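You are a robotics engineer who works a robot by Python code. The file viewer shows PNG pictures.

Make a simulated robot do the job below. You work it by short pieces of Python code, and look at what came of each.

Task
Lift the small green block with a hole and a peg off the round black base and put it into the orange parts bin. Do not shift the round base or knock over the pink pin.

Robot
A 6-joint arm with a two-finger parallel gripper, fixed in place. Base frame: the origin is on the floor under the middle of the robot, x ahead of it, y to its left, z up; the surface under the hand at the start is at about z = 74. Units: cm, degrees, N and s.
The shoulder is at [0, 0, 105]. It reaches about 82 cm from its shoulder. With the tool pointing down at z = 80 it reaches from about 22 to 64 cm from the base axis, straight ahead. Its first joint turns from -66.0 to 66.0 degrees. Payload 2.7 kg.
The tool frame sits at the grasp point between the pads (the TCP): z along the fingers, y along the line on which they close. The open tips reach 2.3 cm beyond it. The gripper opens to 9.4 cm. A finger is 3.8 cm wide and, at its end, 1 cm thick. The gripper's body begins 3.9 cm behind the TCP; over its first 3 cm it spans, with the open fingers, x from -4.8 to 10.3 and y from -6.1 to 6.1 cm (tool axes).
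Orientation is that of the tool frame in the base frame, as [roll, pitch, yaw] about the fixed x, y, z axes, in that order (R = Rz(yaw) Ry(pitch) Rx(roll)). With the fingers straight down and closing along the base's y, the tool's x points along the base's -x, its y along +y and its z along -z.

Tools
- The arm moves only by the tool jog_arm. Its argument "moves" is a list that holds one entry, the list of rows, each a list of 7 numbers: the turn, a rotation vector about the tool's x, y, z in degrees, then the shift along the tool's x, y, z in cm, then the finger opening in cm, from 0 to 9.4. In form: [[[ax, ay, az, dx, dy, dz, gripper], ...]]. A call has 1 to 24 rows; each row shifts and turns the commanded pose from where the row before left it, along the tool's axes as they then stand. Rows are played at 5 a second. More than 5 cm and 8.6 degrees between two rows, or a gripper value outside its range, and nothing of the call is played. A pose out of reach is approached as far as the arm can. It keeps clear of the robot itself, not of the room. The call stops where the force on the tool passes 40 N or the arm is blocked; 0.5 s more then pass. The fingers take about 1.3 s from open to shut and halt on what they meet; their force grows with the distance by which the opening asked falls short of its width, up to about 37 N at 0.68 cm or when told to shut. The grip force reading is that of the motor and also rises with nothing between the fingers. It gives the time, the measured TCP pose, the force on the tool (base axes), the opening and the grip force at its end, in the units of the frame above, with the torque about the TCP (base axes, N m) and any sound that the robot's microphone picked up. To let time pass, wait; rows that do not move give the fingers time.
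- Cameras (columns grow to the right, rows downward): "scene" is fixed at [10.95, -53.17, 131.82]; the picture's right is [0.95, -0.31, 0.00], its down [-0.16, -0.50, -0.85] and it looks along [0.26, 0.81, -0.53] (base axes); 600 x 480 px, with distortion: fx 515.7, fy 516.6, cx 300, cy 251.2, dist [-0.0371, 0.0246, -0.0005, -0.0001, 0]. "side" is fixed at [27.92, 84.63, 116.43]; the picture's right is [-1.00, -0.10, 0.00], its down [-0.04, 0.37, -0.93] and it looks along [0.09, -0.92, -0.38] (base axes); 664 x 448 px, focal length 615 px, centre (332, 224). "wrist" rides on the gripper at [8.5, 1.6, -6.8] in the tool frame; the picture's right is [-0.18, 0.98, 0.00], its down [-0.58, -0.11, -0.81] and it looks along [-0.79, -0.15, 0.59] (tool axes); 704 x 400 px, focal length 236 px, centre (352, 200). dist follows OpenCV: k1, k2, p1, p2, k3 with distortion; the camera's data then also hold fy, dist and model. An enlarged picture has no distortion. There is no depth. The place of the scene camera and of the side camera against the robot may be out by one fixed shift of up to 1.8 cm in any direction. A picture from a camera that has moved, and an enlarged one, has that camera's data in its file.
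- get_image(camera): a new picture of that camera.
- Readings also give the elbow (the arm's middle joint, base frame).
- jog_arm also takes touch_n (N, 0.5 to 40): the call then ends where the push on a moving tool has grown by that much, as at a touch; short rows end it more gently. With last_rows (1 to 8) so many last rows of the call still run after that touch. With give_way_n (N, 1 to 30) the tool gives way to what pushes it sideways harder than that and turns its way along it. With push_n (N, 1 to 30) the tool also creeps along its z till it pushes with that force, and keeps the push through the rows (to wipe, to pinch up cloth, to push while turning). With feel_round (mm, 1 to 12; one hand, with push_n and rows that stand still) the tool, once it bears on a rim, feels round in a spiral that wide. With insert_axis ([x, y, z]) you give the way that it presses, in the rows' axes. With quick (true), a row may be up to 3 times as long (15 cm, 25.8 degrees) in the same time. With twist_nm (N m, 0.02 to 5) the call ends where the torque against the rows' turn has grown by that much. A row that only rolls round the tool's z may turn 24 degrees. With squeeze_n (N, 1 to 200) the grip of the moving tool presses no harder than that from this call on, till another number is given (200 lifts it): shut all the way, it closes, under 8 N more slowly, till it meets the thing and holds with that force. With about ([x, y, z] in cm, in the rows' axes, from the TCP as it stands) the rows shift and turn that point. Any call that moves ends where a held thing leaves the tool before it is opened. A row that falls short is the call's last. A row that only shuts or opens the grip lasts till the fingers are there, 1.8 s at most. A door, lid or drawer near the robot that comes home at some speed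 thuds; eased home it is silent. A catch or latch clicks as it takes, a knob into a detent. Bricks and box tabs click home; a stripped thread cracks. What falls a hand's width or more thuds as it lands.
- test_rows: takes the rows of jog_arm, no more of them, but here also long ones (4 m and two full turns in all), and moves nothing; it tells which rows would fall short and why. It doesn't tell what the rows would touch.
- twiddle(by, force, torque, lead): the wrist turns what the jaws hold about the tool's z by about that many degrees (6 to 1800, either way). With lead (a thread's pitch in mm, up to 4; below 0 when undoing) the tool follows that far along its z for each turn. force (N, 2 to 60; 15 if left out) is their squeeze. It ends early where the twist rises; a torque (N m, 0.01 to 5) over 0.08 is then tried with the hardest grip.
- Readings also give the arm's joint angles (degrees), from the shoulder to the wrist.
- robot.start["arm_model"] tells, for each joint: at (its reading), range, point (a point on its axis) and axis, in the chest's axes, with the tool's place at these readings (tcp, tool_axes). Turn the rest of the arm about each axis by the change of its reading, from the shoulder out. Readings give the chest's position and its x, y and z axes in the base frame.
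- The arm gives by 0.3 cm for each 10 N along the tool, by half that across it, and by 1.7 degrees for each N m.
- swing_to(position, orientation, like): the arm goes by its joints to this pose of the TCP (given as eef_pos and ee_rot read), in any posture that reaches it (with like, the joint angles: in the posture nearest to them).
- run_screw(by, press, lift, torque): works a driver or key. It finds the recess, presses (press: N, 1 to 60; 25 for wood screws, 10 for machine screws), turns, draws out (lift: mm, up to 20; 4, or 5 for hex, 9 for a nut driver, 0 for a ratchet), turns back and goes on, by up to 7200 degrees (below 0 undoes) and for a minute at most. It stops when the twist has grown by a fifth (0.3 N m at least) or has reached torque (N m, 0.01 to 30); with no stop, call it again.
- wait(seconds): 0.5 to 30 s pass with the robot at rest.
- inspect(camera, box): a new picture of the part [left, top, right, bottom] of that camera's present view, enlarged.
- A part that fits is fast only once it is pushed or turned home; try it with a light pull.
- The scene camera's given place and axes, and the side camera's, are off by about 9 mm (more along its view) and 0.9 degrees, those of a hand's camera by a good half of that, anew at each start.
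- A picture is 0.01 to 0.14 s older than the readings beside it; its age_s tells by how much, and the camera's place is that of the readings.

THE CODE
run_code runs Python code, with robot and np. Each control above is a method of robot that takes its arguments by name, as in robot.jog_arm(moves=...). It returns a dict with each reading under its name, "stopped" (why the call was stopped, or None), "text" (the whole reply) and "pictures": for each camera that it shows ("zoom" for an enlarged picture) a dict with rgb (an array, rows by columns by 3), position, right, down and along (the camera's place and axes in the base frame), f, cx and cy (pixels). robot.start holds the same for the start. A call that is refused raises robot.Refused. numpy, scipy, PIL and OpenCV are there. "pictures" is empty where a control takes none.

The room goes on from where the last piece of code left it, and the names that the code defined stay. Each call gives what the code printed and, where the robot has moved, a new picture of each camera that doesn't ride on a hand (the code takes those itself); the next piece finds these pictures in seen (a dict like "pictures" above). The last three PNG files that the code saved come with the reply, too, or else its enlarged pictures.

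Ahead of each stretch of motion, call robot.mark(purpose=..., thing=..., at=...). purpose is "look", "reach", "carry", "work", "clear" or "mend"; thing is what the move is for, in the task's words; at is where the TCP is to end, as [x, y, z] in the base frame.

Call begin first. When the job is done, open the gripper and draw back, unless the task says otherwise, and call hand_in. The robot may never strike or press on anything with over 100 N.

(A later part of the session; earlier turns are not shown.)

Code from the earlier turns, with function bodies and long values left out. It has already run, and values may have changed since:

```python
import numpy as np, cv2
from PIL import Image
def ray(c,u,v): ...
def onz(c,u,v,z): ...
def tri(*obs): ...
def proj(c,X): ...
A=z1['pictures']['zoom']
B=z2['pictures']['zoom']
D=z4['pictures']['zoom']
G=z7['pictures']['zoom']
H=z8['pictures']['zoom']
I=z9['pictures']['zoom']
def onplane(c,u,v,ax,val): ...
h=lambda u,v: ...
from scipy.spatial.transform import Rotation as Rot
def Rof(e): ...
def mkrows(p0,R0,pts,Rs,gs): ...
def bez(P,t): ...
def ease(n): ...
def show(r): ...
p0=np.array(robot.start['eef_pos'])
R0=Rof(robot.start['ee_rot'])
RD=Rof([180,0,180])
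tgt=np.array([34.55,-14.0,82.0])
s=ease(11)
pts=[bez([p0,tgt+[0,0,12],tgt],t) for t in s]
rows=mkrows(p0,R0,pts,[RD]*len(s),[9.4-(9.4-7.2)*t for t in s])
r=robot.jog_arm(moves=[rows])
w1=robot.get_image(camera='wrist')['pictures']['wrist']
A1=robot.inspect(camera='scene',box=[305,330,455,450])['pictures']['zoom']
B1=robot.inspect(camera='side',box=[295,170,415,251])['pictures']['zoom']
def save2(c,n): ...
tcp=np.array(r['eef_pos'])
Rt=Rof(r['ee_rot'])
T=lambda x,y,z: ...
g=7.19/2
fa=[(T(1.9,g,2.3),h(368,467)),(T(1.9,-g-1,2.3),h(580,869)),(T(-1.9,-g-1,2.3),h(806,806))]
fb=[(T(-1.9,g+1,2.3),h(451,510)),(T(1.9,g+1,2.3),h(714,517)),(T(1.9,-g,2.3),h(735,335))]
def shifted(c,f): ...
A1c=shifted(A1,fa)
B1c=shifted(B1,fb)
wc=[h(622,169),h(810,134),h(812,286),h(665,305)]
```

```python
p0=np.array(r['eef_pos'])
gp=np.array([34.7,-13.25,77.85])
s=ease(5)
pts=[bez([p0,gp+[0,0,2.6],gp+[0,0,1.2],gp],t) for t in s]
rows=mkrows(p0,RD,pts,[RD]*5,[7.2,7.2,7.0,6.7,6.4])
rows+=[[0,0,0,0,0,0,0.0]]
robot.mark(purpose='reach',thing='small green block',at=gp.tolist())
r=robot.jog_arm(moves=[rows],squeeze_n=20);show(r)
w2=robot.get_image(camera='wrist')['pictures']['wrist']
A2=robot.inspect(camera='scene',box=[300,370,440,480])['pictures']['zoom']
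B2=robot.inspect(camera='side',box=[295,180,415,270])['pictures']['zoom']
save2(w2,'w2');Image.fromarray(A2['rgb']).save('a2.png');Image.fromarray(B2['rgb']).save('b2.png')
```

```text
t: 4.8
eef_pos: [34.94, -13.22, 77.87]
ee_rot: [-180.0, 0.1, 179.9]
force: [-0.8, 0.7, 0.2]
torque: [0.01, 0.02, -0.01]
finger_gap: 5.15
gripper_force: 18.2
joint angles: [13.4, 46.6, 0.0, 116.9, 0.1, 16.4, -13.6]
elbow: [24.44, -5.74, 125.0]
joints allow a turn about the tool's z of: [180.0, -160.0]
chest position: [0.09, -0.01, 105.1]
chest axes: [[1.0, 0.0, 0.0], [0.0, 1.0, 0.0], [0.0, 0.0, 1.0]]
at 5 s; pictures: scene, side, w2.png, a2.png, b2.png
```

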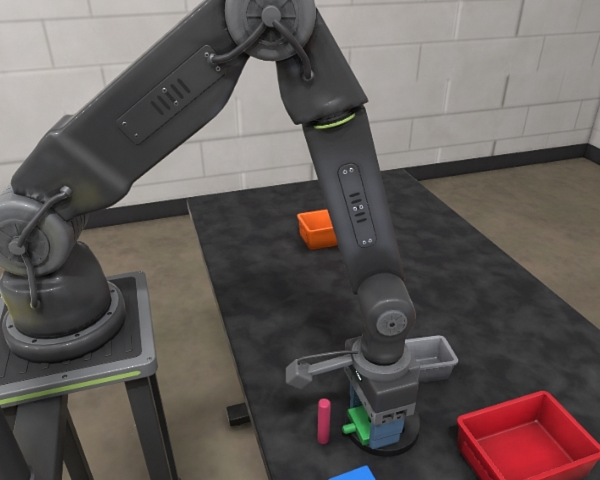

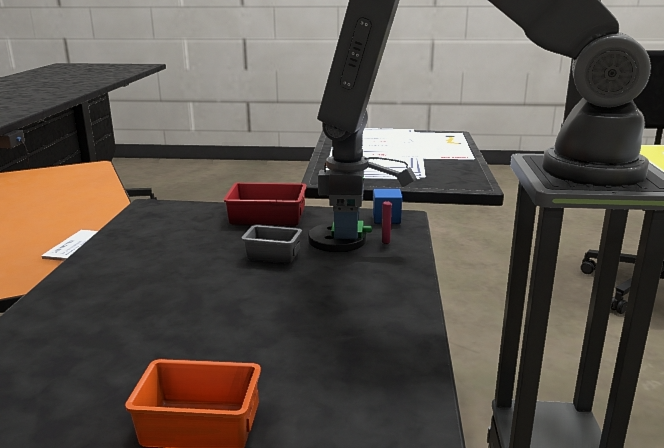

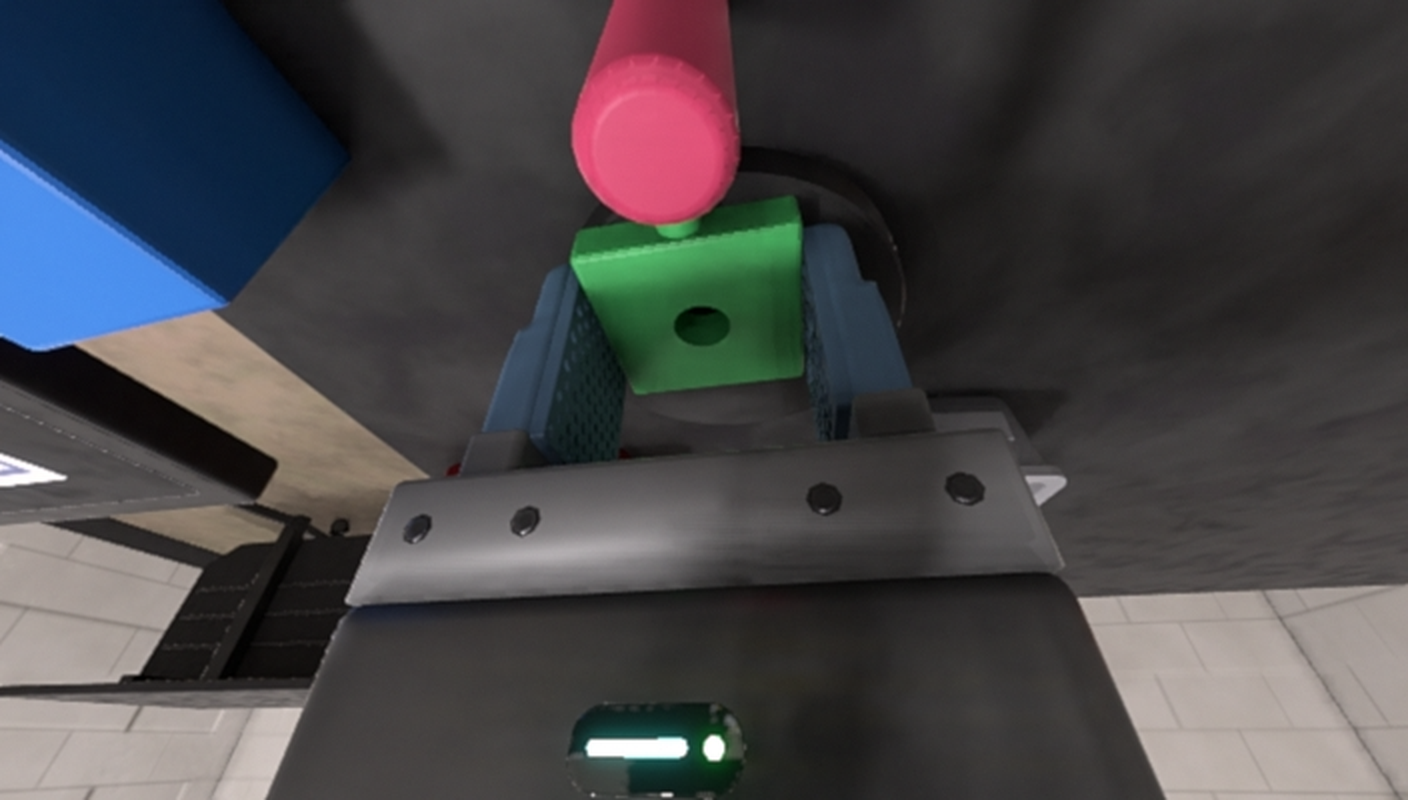

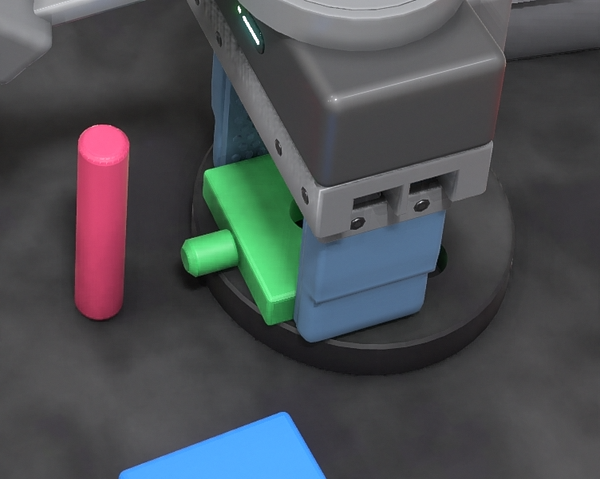

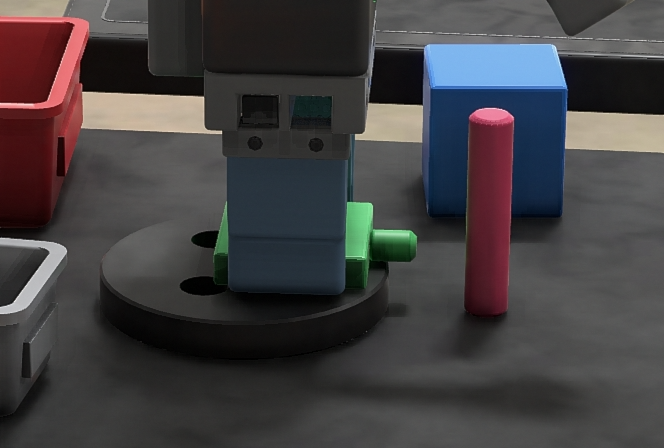

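```python
p0=np.array(r['eef_pos'])
hv=np.array([47.2,35.5,85.5])
n=22
P=[p0,p0+[0,0,9],p0+[0,0,15],p0+[1,3,15],hv+[-2,-8,7],hv+[0,0,5],hv]
tt=np.linspace(0,1,600);Q=np.array([bez(P,t) for t in tt]);L=np.r_[0,np.cumsum(np.linalg.norm(np.diff(Q,axis=0),axis=1))]
pts=[bez(P,np.interp(s*L[-1],L,tt)) for s in ease(n)]
print(np.round(pts,1))
rows=mkrows(p0,RD,pts,[RD]*n,[0]*n)
print(max(np.linalg.norm(x[3:6]) for x in rows))
t=robot.test_rows(moves=[rows])['text'];print(t)
if 'every row is in reach' in t:
    robot.mark(purpose='carry',thing='small green block into the orange parts bin',at=[47.2,35.5,81.8])
    r=robot.jog_arm(moves=[rows]);show(r)
    w3=robot.get_image(camera='wrist')['pictures']['wrist']
    A3=robot.inspect(camera='scene',box=[280,170,380,250])['pictures']['zoom']
    B3=robot.inspect(camera='side',box=[90,290,300,448])['pictures']['zoom']
    save2(w3,'w3');save2(A3,'a3');save2(B3,'b3')
```

```text
[[ 34.9 -13.2  78.2]
 [ 34.9 -13.2  79.3]
 [ 34.9 -13.2  81. ]
 [ 35.  -13.1  83.2]
 [ 35.1 -12.5  85.9]
 [ 35.6 -10.8  88.5]
 [ 36.3  -7.8  90.1]
 [ 37.3  -4.3  91. ]
 [ 38.2  -0.5  91.5]
 [ 39.2   3.5  91.7]
 [ 40.3   7.6  91.8]
 [ 41.3  11.6  91.7]
 [ 42.3  15.6  91.5]
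 [ 43.2  19.5  91.2]
 [ 44.1  23.1  90.9]
 [ 45.   26.5  90.4]
 [ 45.7  29.5  89.8]
 [ 46.3  32.   89. ]
 [ 46.8  34.   88.1]
 [ 47.1  35.2  86.9]
 [ 47.2  35.5  85.9]
 [ 47.2  35.5  85.5]]
4.190371354665359
every row is in reach
t: 9.5
eef_pos: [47.05, 35.42, 85.5]
ee_rot: [-180.0, 0.1, 179.9]
force: [0.4, -0.2, -0.5]
torque: [-0.01, 0.0, 0.03]
finger_gap: 5.15
gripper_force: 17.6
joint angles: [-41.8, 63.2, 0.0, 57.8, -0.1, 58.9, 41.8]
elbow: [22.32, 19.85, 116.8]
joints allow a turn about the tool's z of: [130.0, -210.0]
chest position: [0.09, -0.01, 105.1]
chest axes: [[1.0, 0.0, 0.0], [0.0, 1.0, 0.0], [0.0, 0.0, 1.0]]
at 10 s; pictures: scene, side, w3.png, a3.png, b3.png
```

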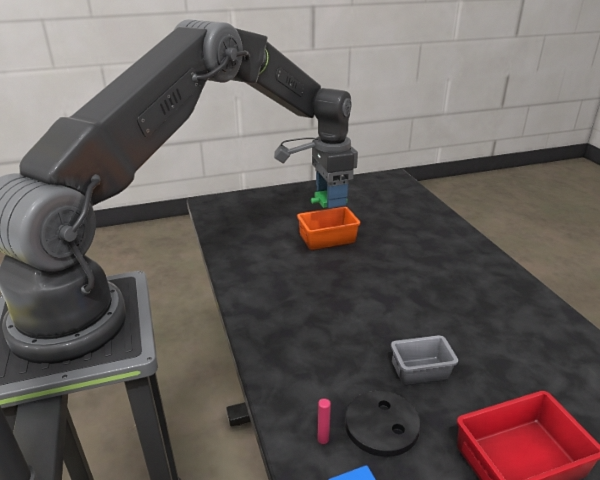

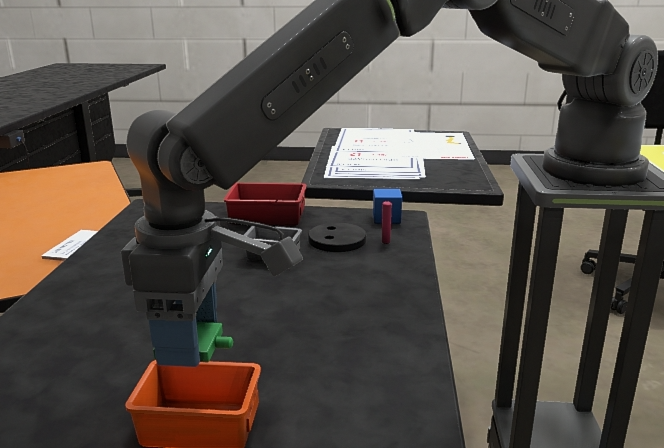

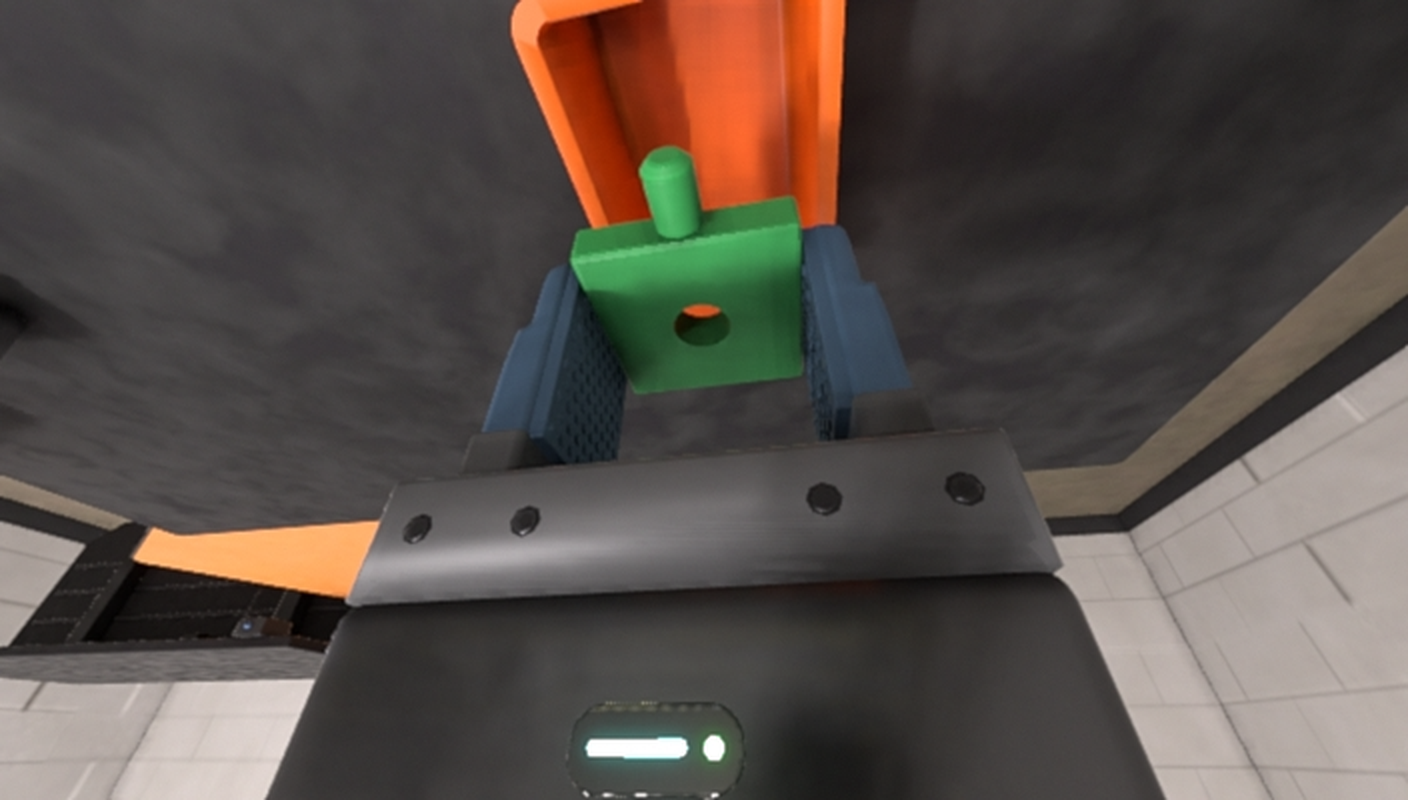

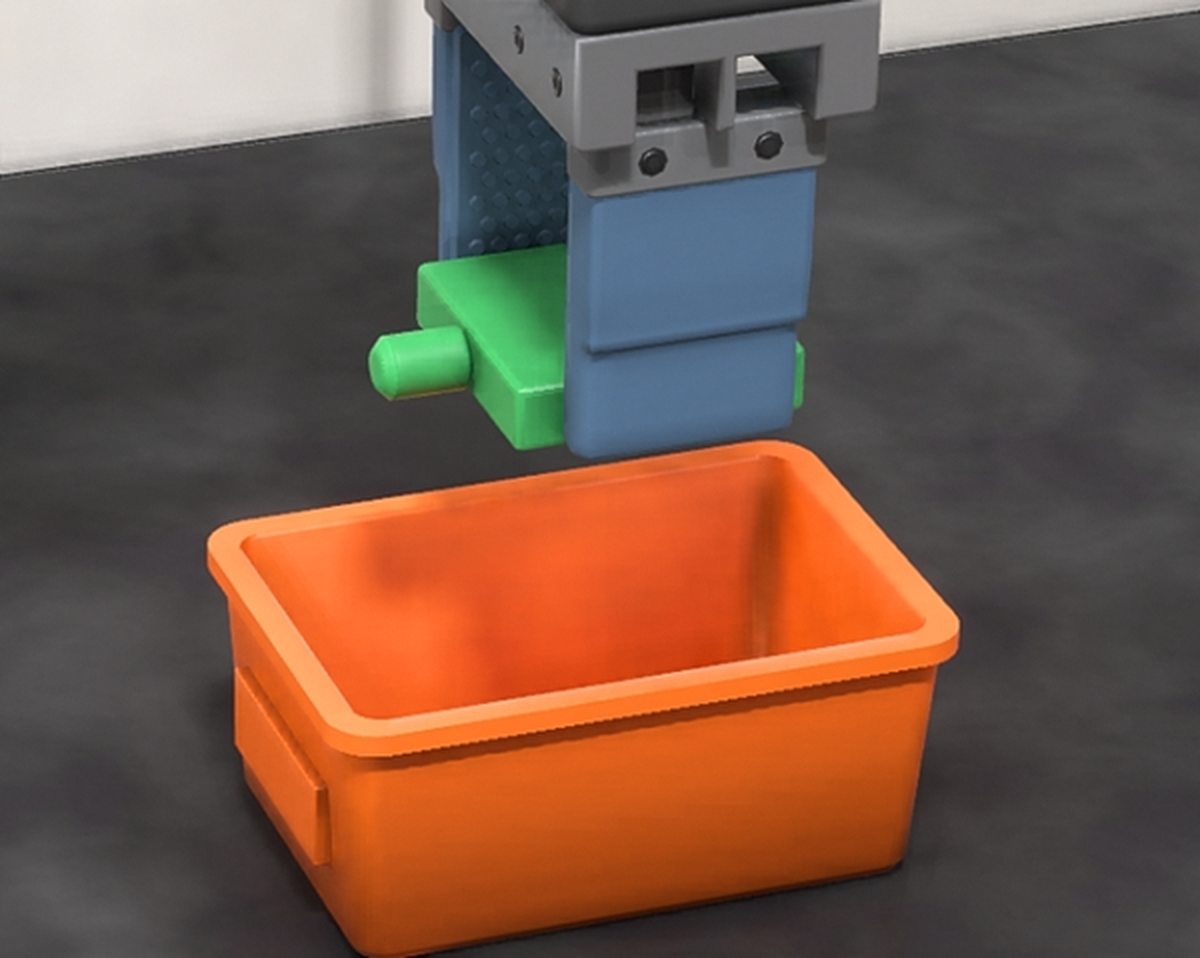

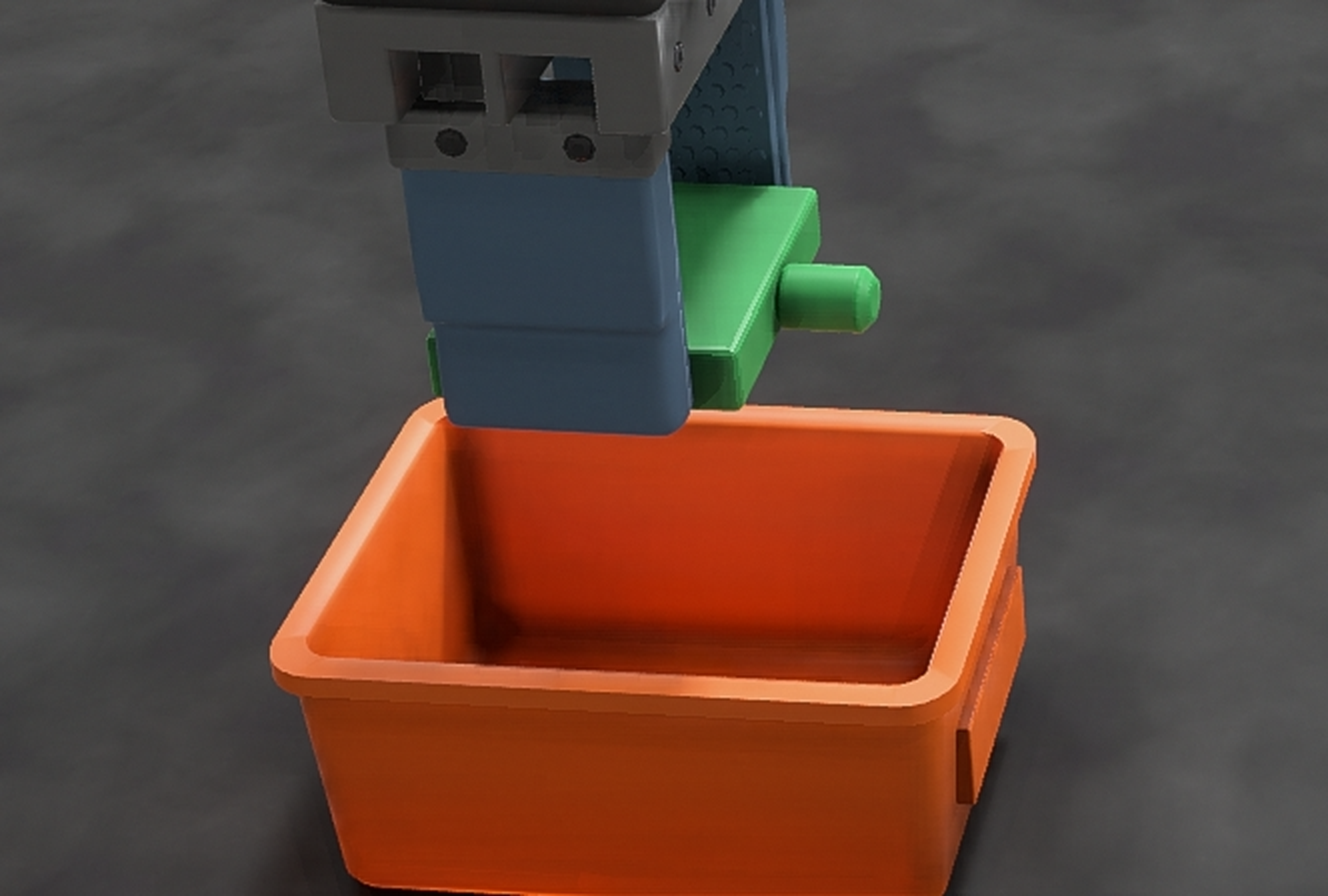

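```python
tcp=np.array(r['eef_pos']);Rt=Rof(r['ee_rot']);g=5.15/2
wc=[h(571,264),h(803,226),h(803,375),h(634,394)]
for dz in (1.4,1.5,1.6,1.7):
    P=np.array([onz(w3,*p,tcp[2]-dz) for p in wc]);print(dz,(P-tcp).round(2).tolist())
fa=[(T(1.9,-g-1,2.3),h(578,460)),(T(-1.9,-g-1,2.3),h(791,430))]
fb=[(T(-1.9,g+1,2.3),h(447,425)),(T(1.9,g+1,2.3),h(678,437))]
for c,f in ((A3,fa),(B3,fb)): print([ (np.array(uv)-proj(c,X)).round(1) for X,uv in f])
A3c=shifted(A3,fa);B3c=shifted(B3,fb)
print('blk',tri((A3c,*h(418,265)),(B3c,*h(735,352))),tri((A3c,*h(521,391)),(B3c,*h(817,188))),tri((A3c,*h(521,449)),(B3c,*h(821,246))))
for n,a,b in [('in -x+y',(236,536),(920,686)),('in +x+y',(782,452),(298,655)),('in +x-y',(933,627),(446,415)),('in -x-y',(363,721),(1007,434))]:
    print(n,tri((A3c,*h(*a)),(B3c,*h(*b))))
for z in (79,79.3,79.6):
    print(z,'L in',[onz(w3,*h(*p),z).round(2) for p in [(540,45),(606,220)]],'R in',[onz(w3,*h(*p),z).round(2) for p in [(820,10),(820,215)]],'L out',[onz(w3,*h(*p),z).round(2) for p in [(514,42),(590,220)]],'R out',[onz(w3,*h(*p),z).round(2) for p in [(845,10),(836,215)]],'near',onz(w3,*h(600,11),z).round(2))
```

```text
1.4 [[-2.68, -2.28, -1.4], [-2.7, 2.64, -1.4], [2.06, 2.56, -1.4], [2.03, -2.35, -1.4]]
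1.5 [[-2.61, -2.32, -1.5], [-2.63, 2.65, -1.5], [2.19, 2.57, -1.5], [2.16, -2.39, -1.5]]
1.6 [[-2.54, -2.37, -1.6], [-2.56, 2.66, -1.6], [2.31, 2.58, -1.6], [2.28, -2.44, -1.6]]
1.7 [[-2.47, -2.42, -1.7], [-2.49, 2.67, -1.7], [2.44, 2.59, -1.7], [2.41, -2.49, -1.7]]
[array([-16.8, -39.7]), array([-15.5, -38.2])]
[array([12. , -2.2]), array([13.1, -3.2])]
blk (array([44.44, 37.9 , 84.13]), [0.02, 0.02]) (array([44.46, 32.84, 84.15]), [0.02, 0.02]) (array([44.49, 32.89, 83.01]), [0.01, 0.01])
in -x+y (array([41.45, 39.05, 78.64]), [0.03, 0.03])
in +x+y (array([52.05, 39.15, 78.54]), [0.04, 0.04])
in +x-y (array([52.07, 32.3 , 78.54]), [0.02, 0.02])
in -x-y (array([41.49, 32.12, 78.69]), [0.03, 0.03])
79 L in [array([41.84, 32.56, 79.  ]), array([46.54, 32.49, 79.  ])] R in [array([42.38, 39.1 , 79.  ]), array([47.61, 39.16, 79.  ])] L out [array([41.67, 31.98, 79.  ]), array([46.44, 31.99, 79.  ])] R out [array([42.49, 39.66, 79.  ]), array([47.7 , 39.66, 79.  ])] near [41.48 34.2  79.  ]
79.3 L in [array([41.76, 32.66, 79.3 ]), array([46.36, 32.6 , 79.3 ])] R in [array([42.3 , 39.06, 79.3 ]), array([47.41, 39.12, 79.3 ])] L out [array([41.6, 32.1, 79.3]), array([46.27, 32.11, 79.3 ])] R out [array([42.4, 39.6, 79.3]), array([47.5, 39.6, 79.3])] near [41.42 34.26 79.3 ]
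79.6 L in [array([41.69, 32.77, 79.6 ]), array([46.18, 32.7 , 79.6 ])] R in [array([42.21, 39.02, 79.6 ]), array([47.2 , 39.07, 79.6 ])] L out [array([41.53, 32.21, 79.6 ]), array([46.09, 32.22, 79.6 ])] R out [array([42.31, 39.55, 79.6 ]), array([47.29, 39.54, 79.6 ])] near [41.35 34.33 79.6 ]
at 10 s; pictures: none, as the robot has not moved
```

```python
p0=np.array(r['eef_pos'])
pl=np.array([47.6,35.68,81.1])
s=ease(6)
pts=[bez([p0,pl+[0,0,2.6],pl+[0,0,1.2],pl],t) for t in s]
rows=mkrows(p0,RD,pts,[RD]*6,[0]*6)
robot.mark(purpose='carry',thing='small green block into the orange parts bin',at=pl.tolist())
r=robot.jog_arm(moves=[rows],touch_n=4);show(r)
w4=robot.get_image(camera='wrist')['pictures']['wrist']
A4=robot.inspect(camera='scene',box=[285,185,375,257])['pictures']['zoom']
B4=robot.inspect(camera='side',box=[110,340,270,448])['pictures']['zoom']
save2(w4,'w4');save2(A4,'a4');save2(B4,'b4')
```

```text
t: 11.9
eef_pos: [47.83, 35.67, 81.28]
ee_rot: [-180.0, 0.1, 179.9]
force: [0.8, 0.3, 0.8]
torque: [-0.02, 0.0, 0.01]
finger_gap: 5.15
gripper_force: 17.8
joint angles: [-41.5, 69.8, 0.0, 53.0, -0.1, 57.1, 41.5]
elbow: [23.01, 20.56, 113.6]
joints allow a turn about the tool's z of: [130.0, -210.0]
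chest position: [0.09, -0.01, 105.1]
chest axes: [[1.0, 0.0, 0.0], [0.0, 1.0, 0.0], [0.0, 0.0, 1.0]]
at 12 s; pictures: scene, side, w4.png, a4.png, b4.png
```

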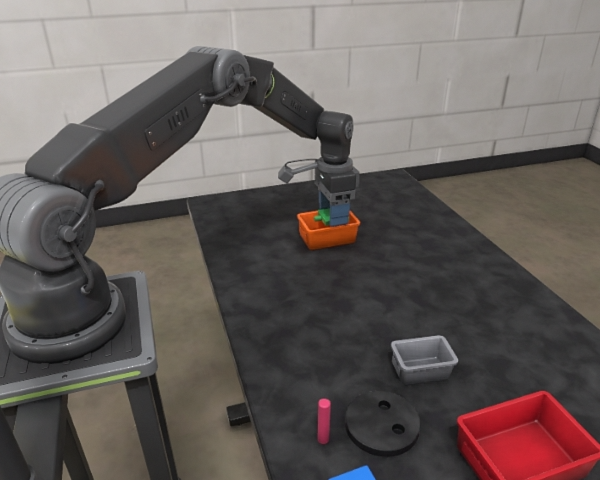

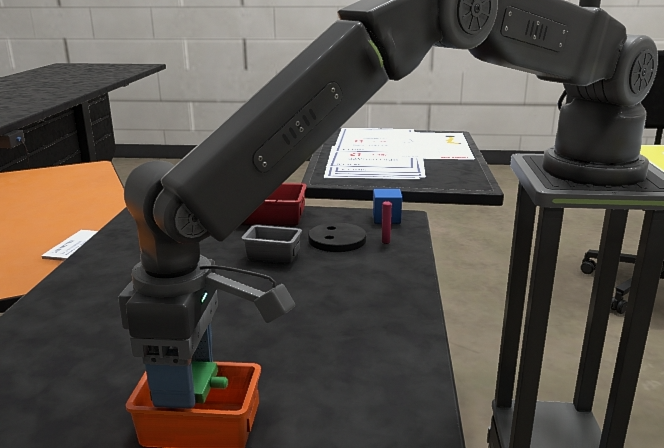

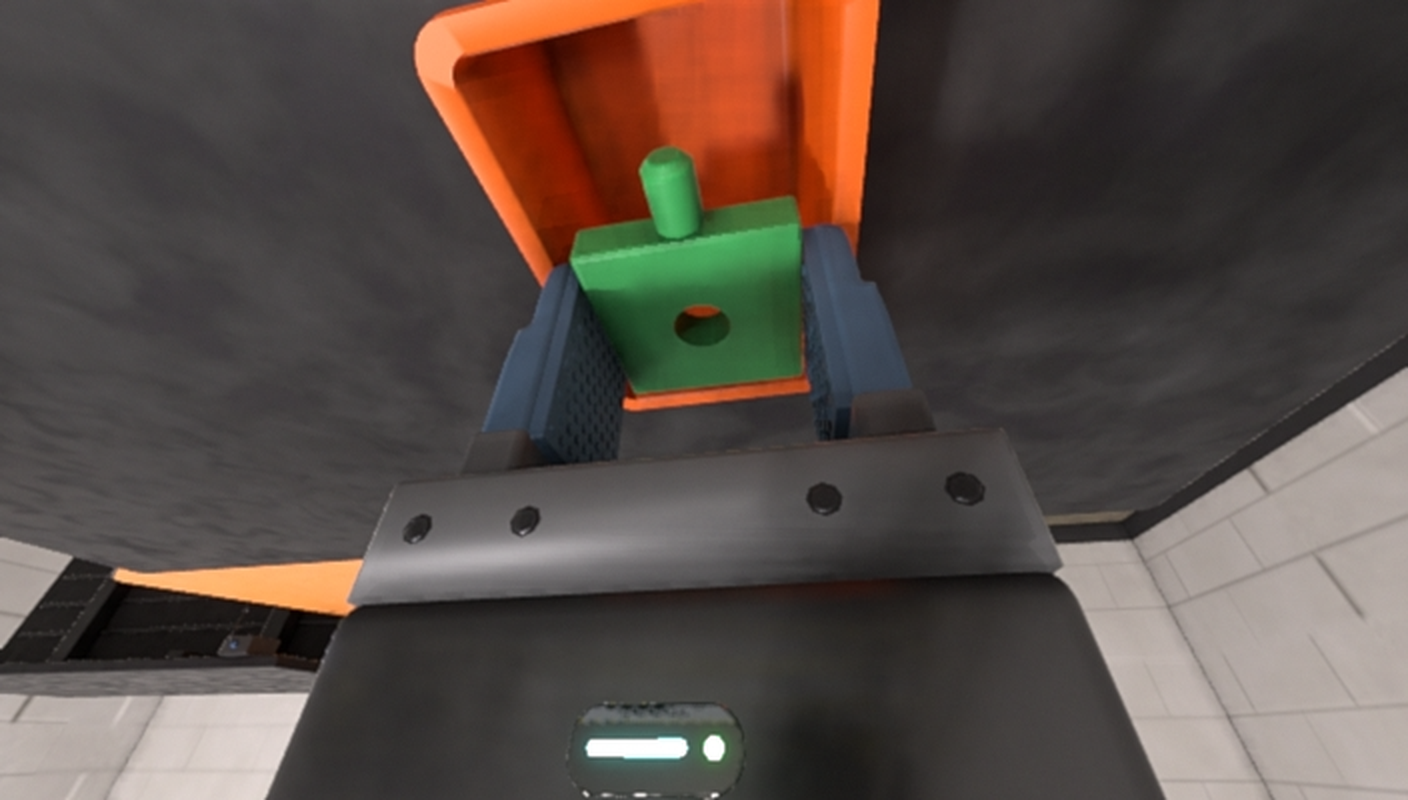

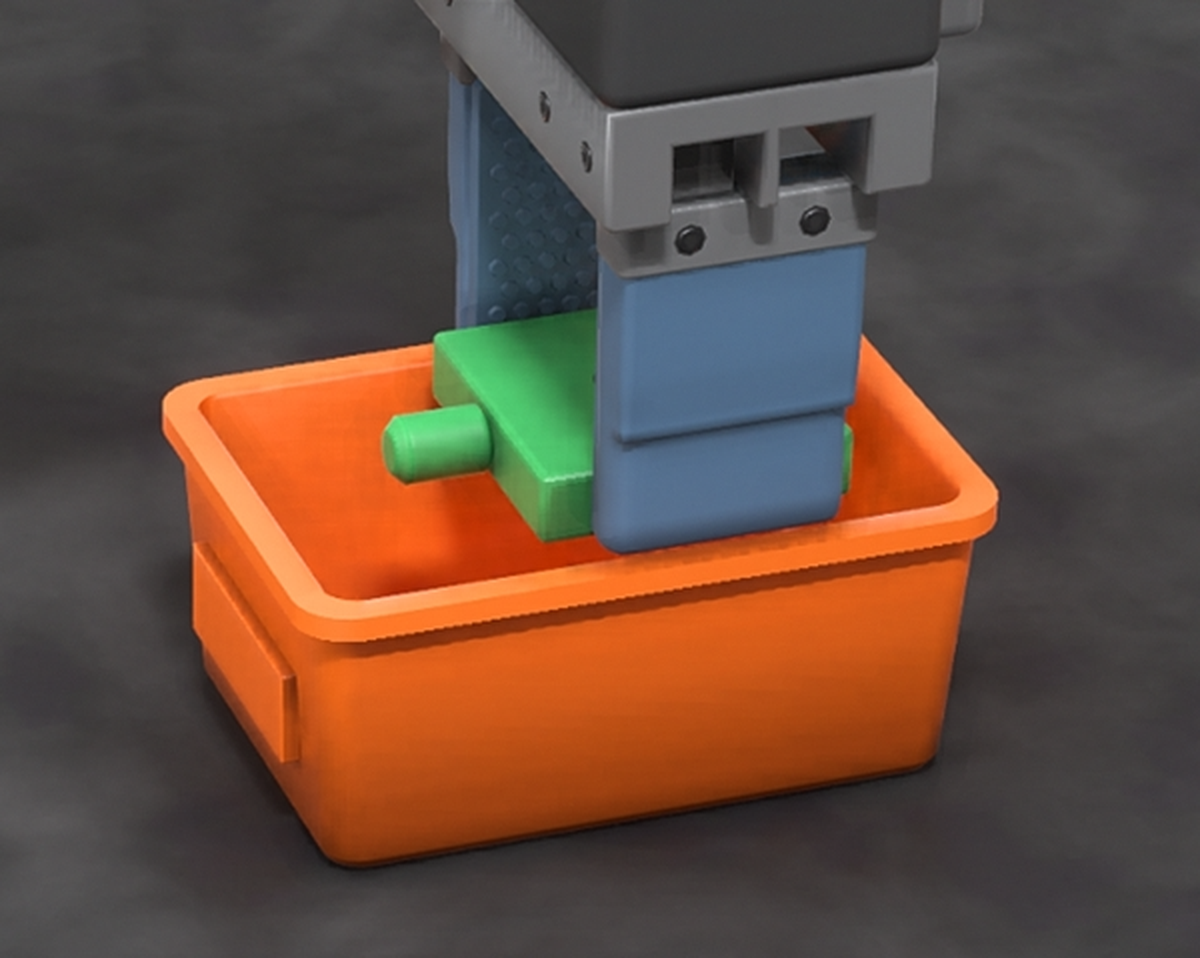

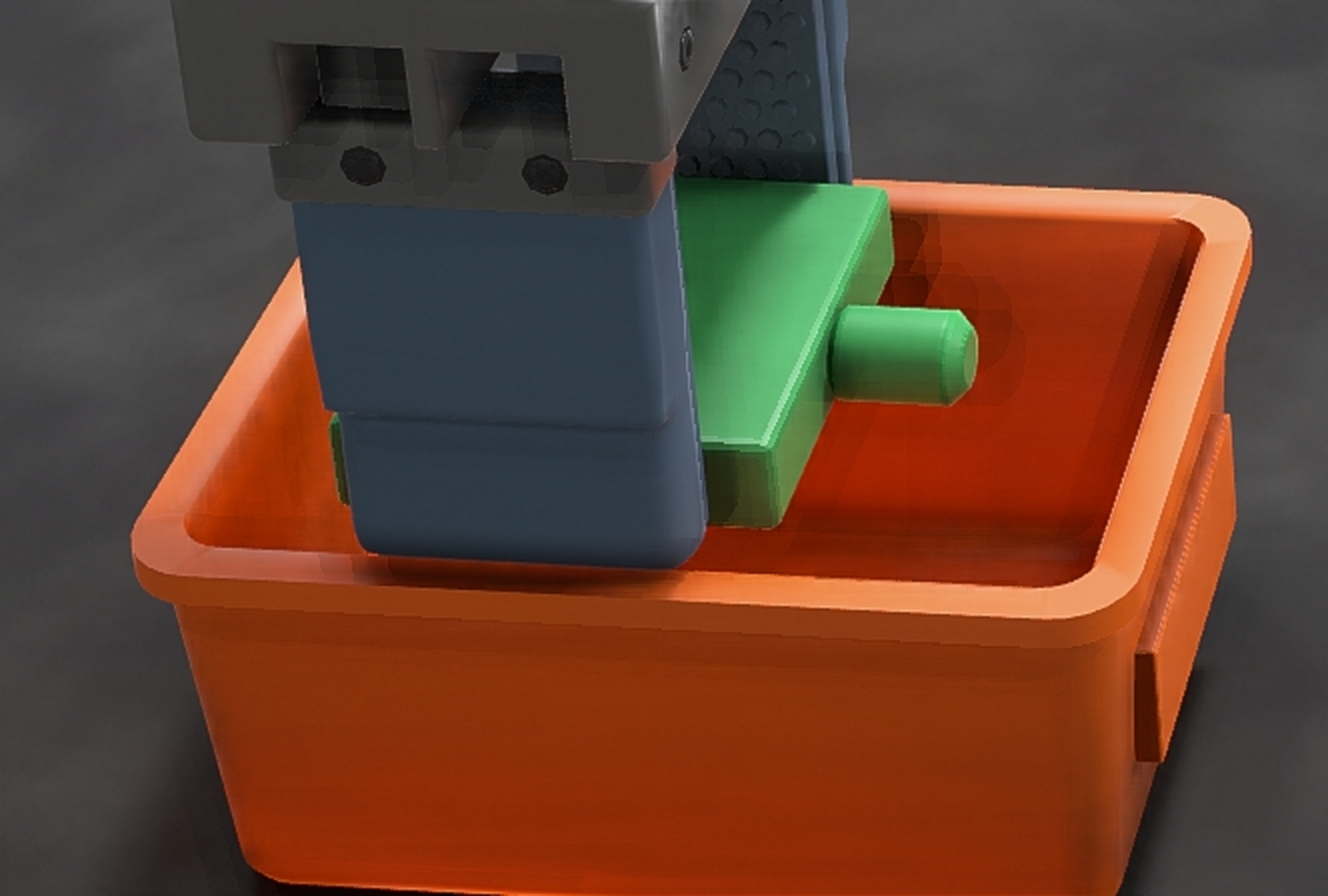

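```python
p0=np.array(r['eef_pos'])
up=p0+[0,0,13]
s=ease(7)
rows=[[0,0,0,0,0,0,6.4]]+mkrows(p0,RD,[p0+(up-p0)*t for t in s],[RD]*7,np.linspace(6.8,9.4,7))
robot.mark(purpose='clear',thing='small green block in the orange parts bin',at=up.tolist())
r=robot.jog_arm(moves=[rows]);show(r)
w5=robot.get_image(camera='wrist')['pictures']['wrist']
A5=robot.inspect(camera='scene',box=[300,370,440,480])['pictures']['zoom']
B5=robot.inspect(camera='side',box=[110,340,270,448])['pictures']['zoom']
save2(w5,'w5');Image.fromarray(np.hstack([A['rgb'],A5['rgb']])).save('a5.png');Image.fromarray(np.hstack([D['rgb'],B5['rgb']])).save('b5.png')
```

```text
t: 14.1
eef_pos: [47.37, 35.82, 94.19]
ee_rot: [179.8, 0.4, -179.9]
force: [-0.4, 0.3, 0.5]
torque: [-0.03, 0.01, -0.03]
finger_gap: 9.35
gripper_force: 0.0
joint angles: [-41.8, 56.7, 0.0, 54.3, -0.1, 68.7, 41.8]
elbow: [21.14, 18.82, 120.26]
joints allow a turn about the tool's z of: [130.0, -210.0]
chest position: [0.09, -0.01, 105.1]
chest axes: [[1.0, 0.0, 0.0], [0.0, 1.0, 0.0], [0.0, 0.0, 1.0]]
at 14 s; pictures: scene, side, w5.png, a5.png, b5.png
```

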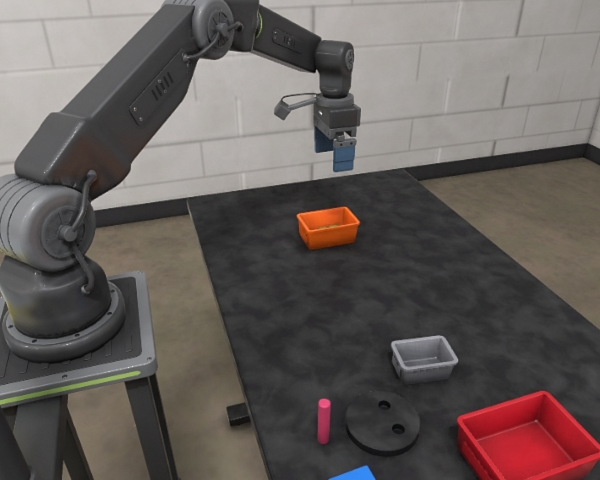

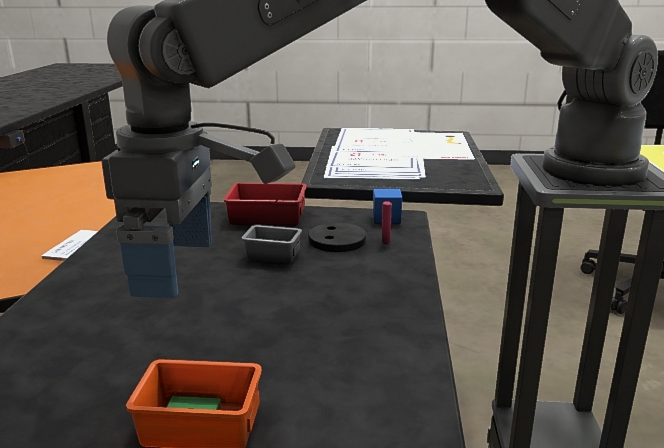

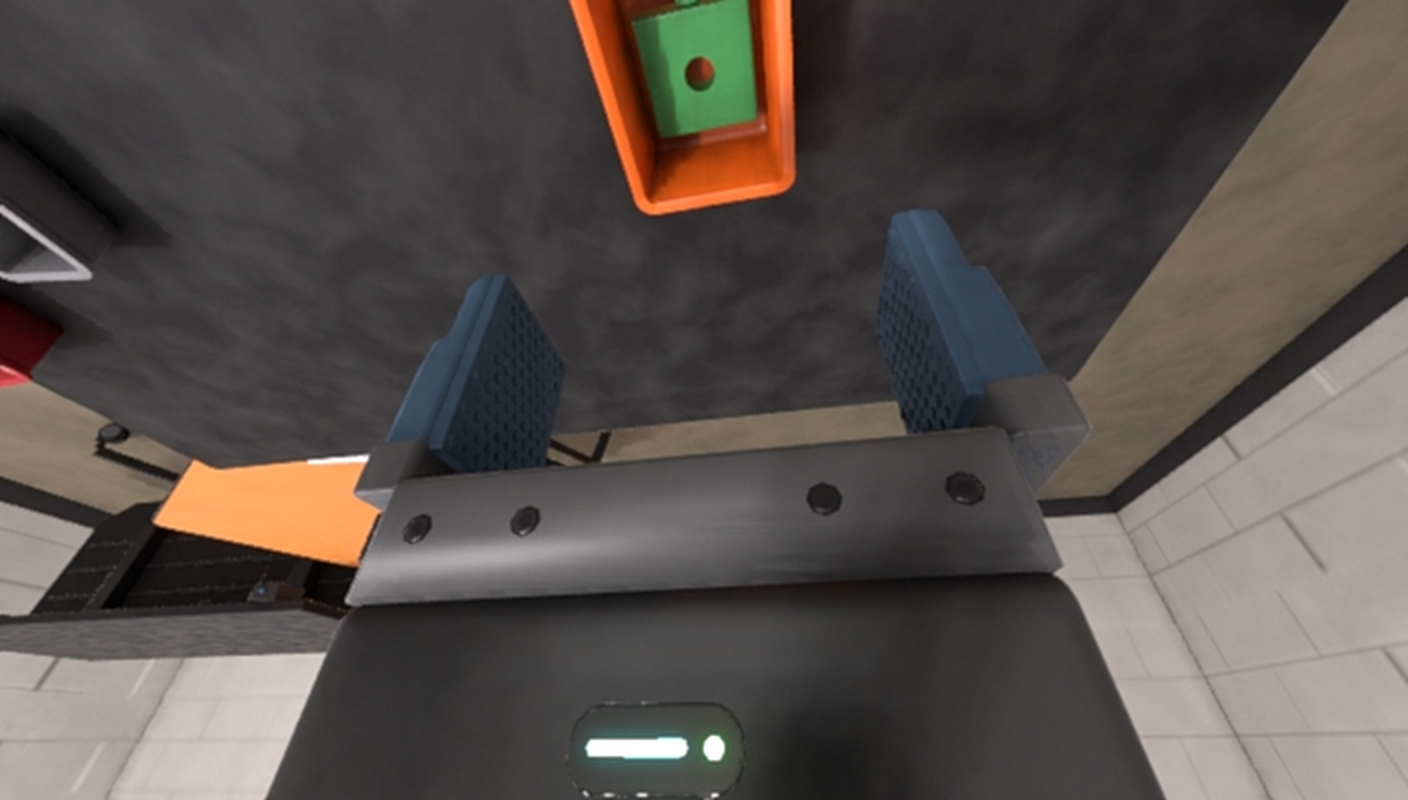

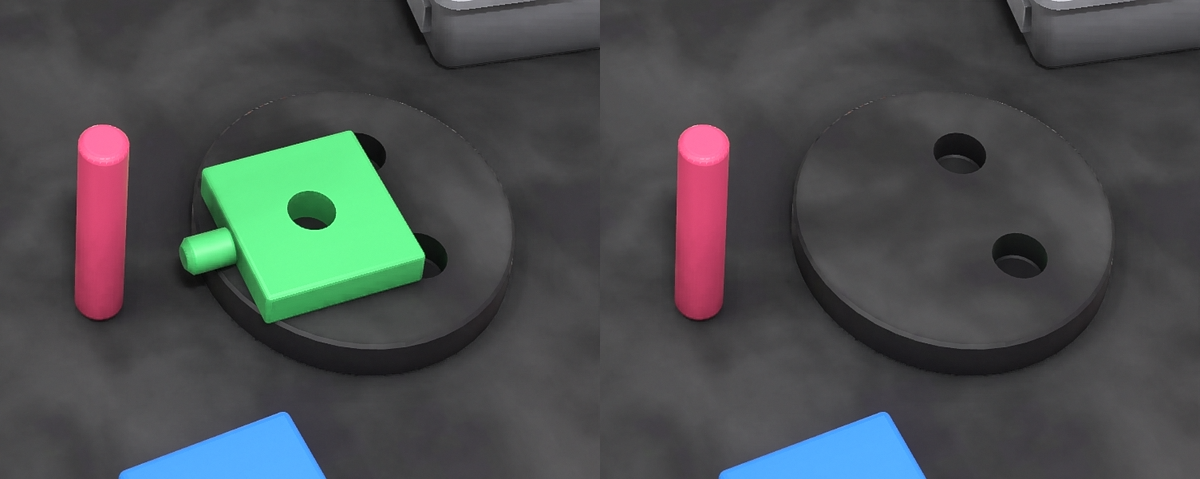

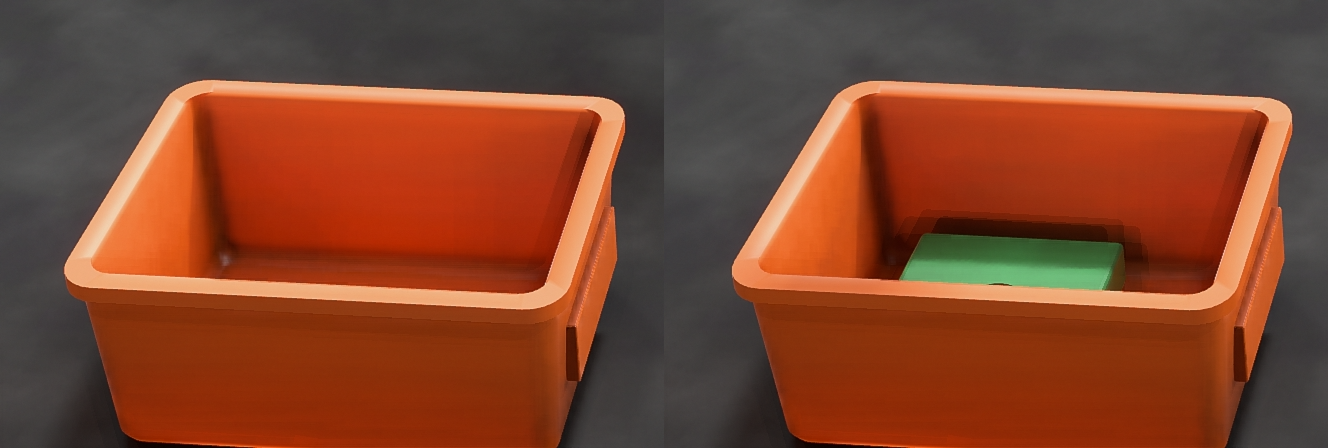

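Request:
hand_in()

```text
Handed in.
```

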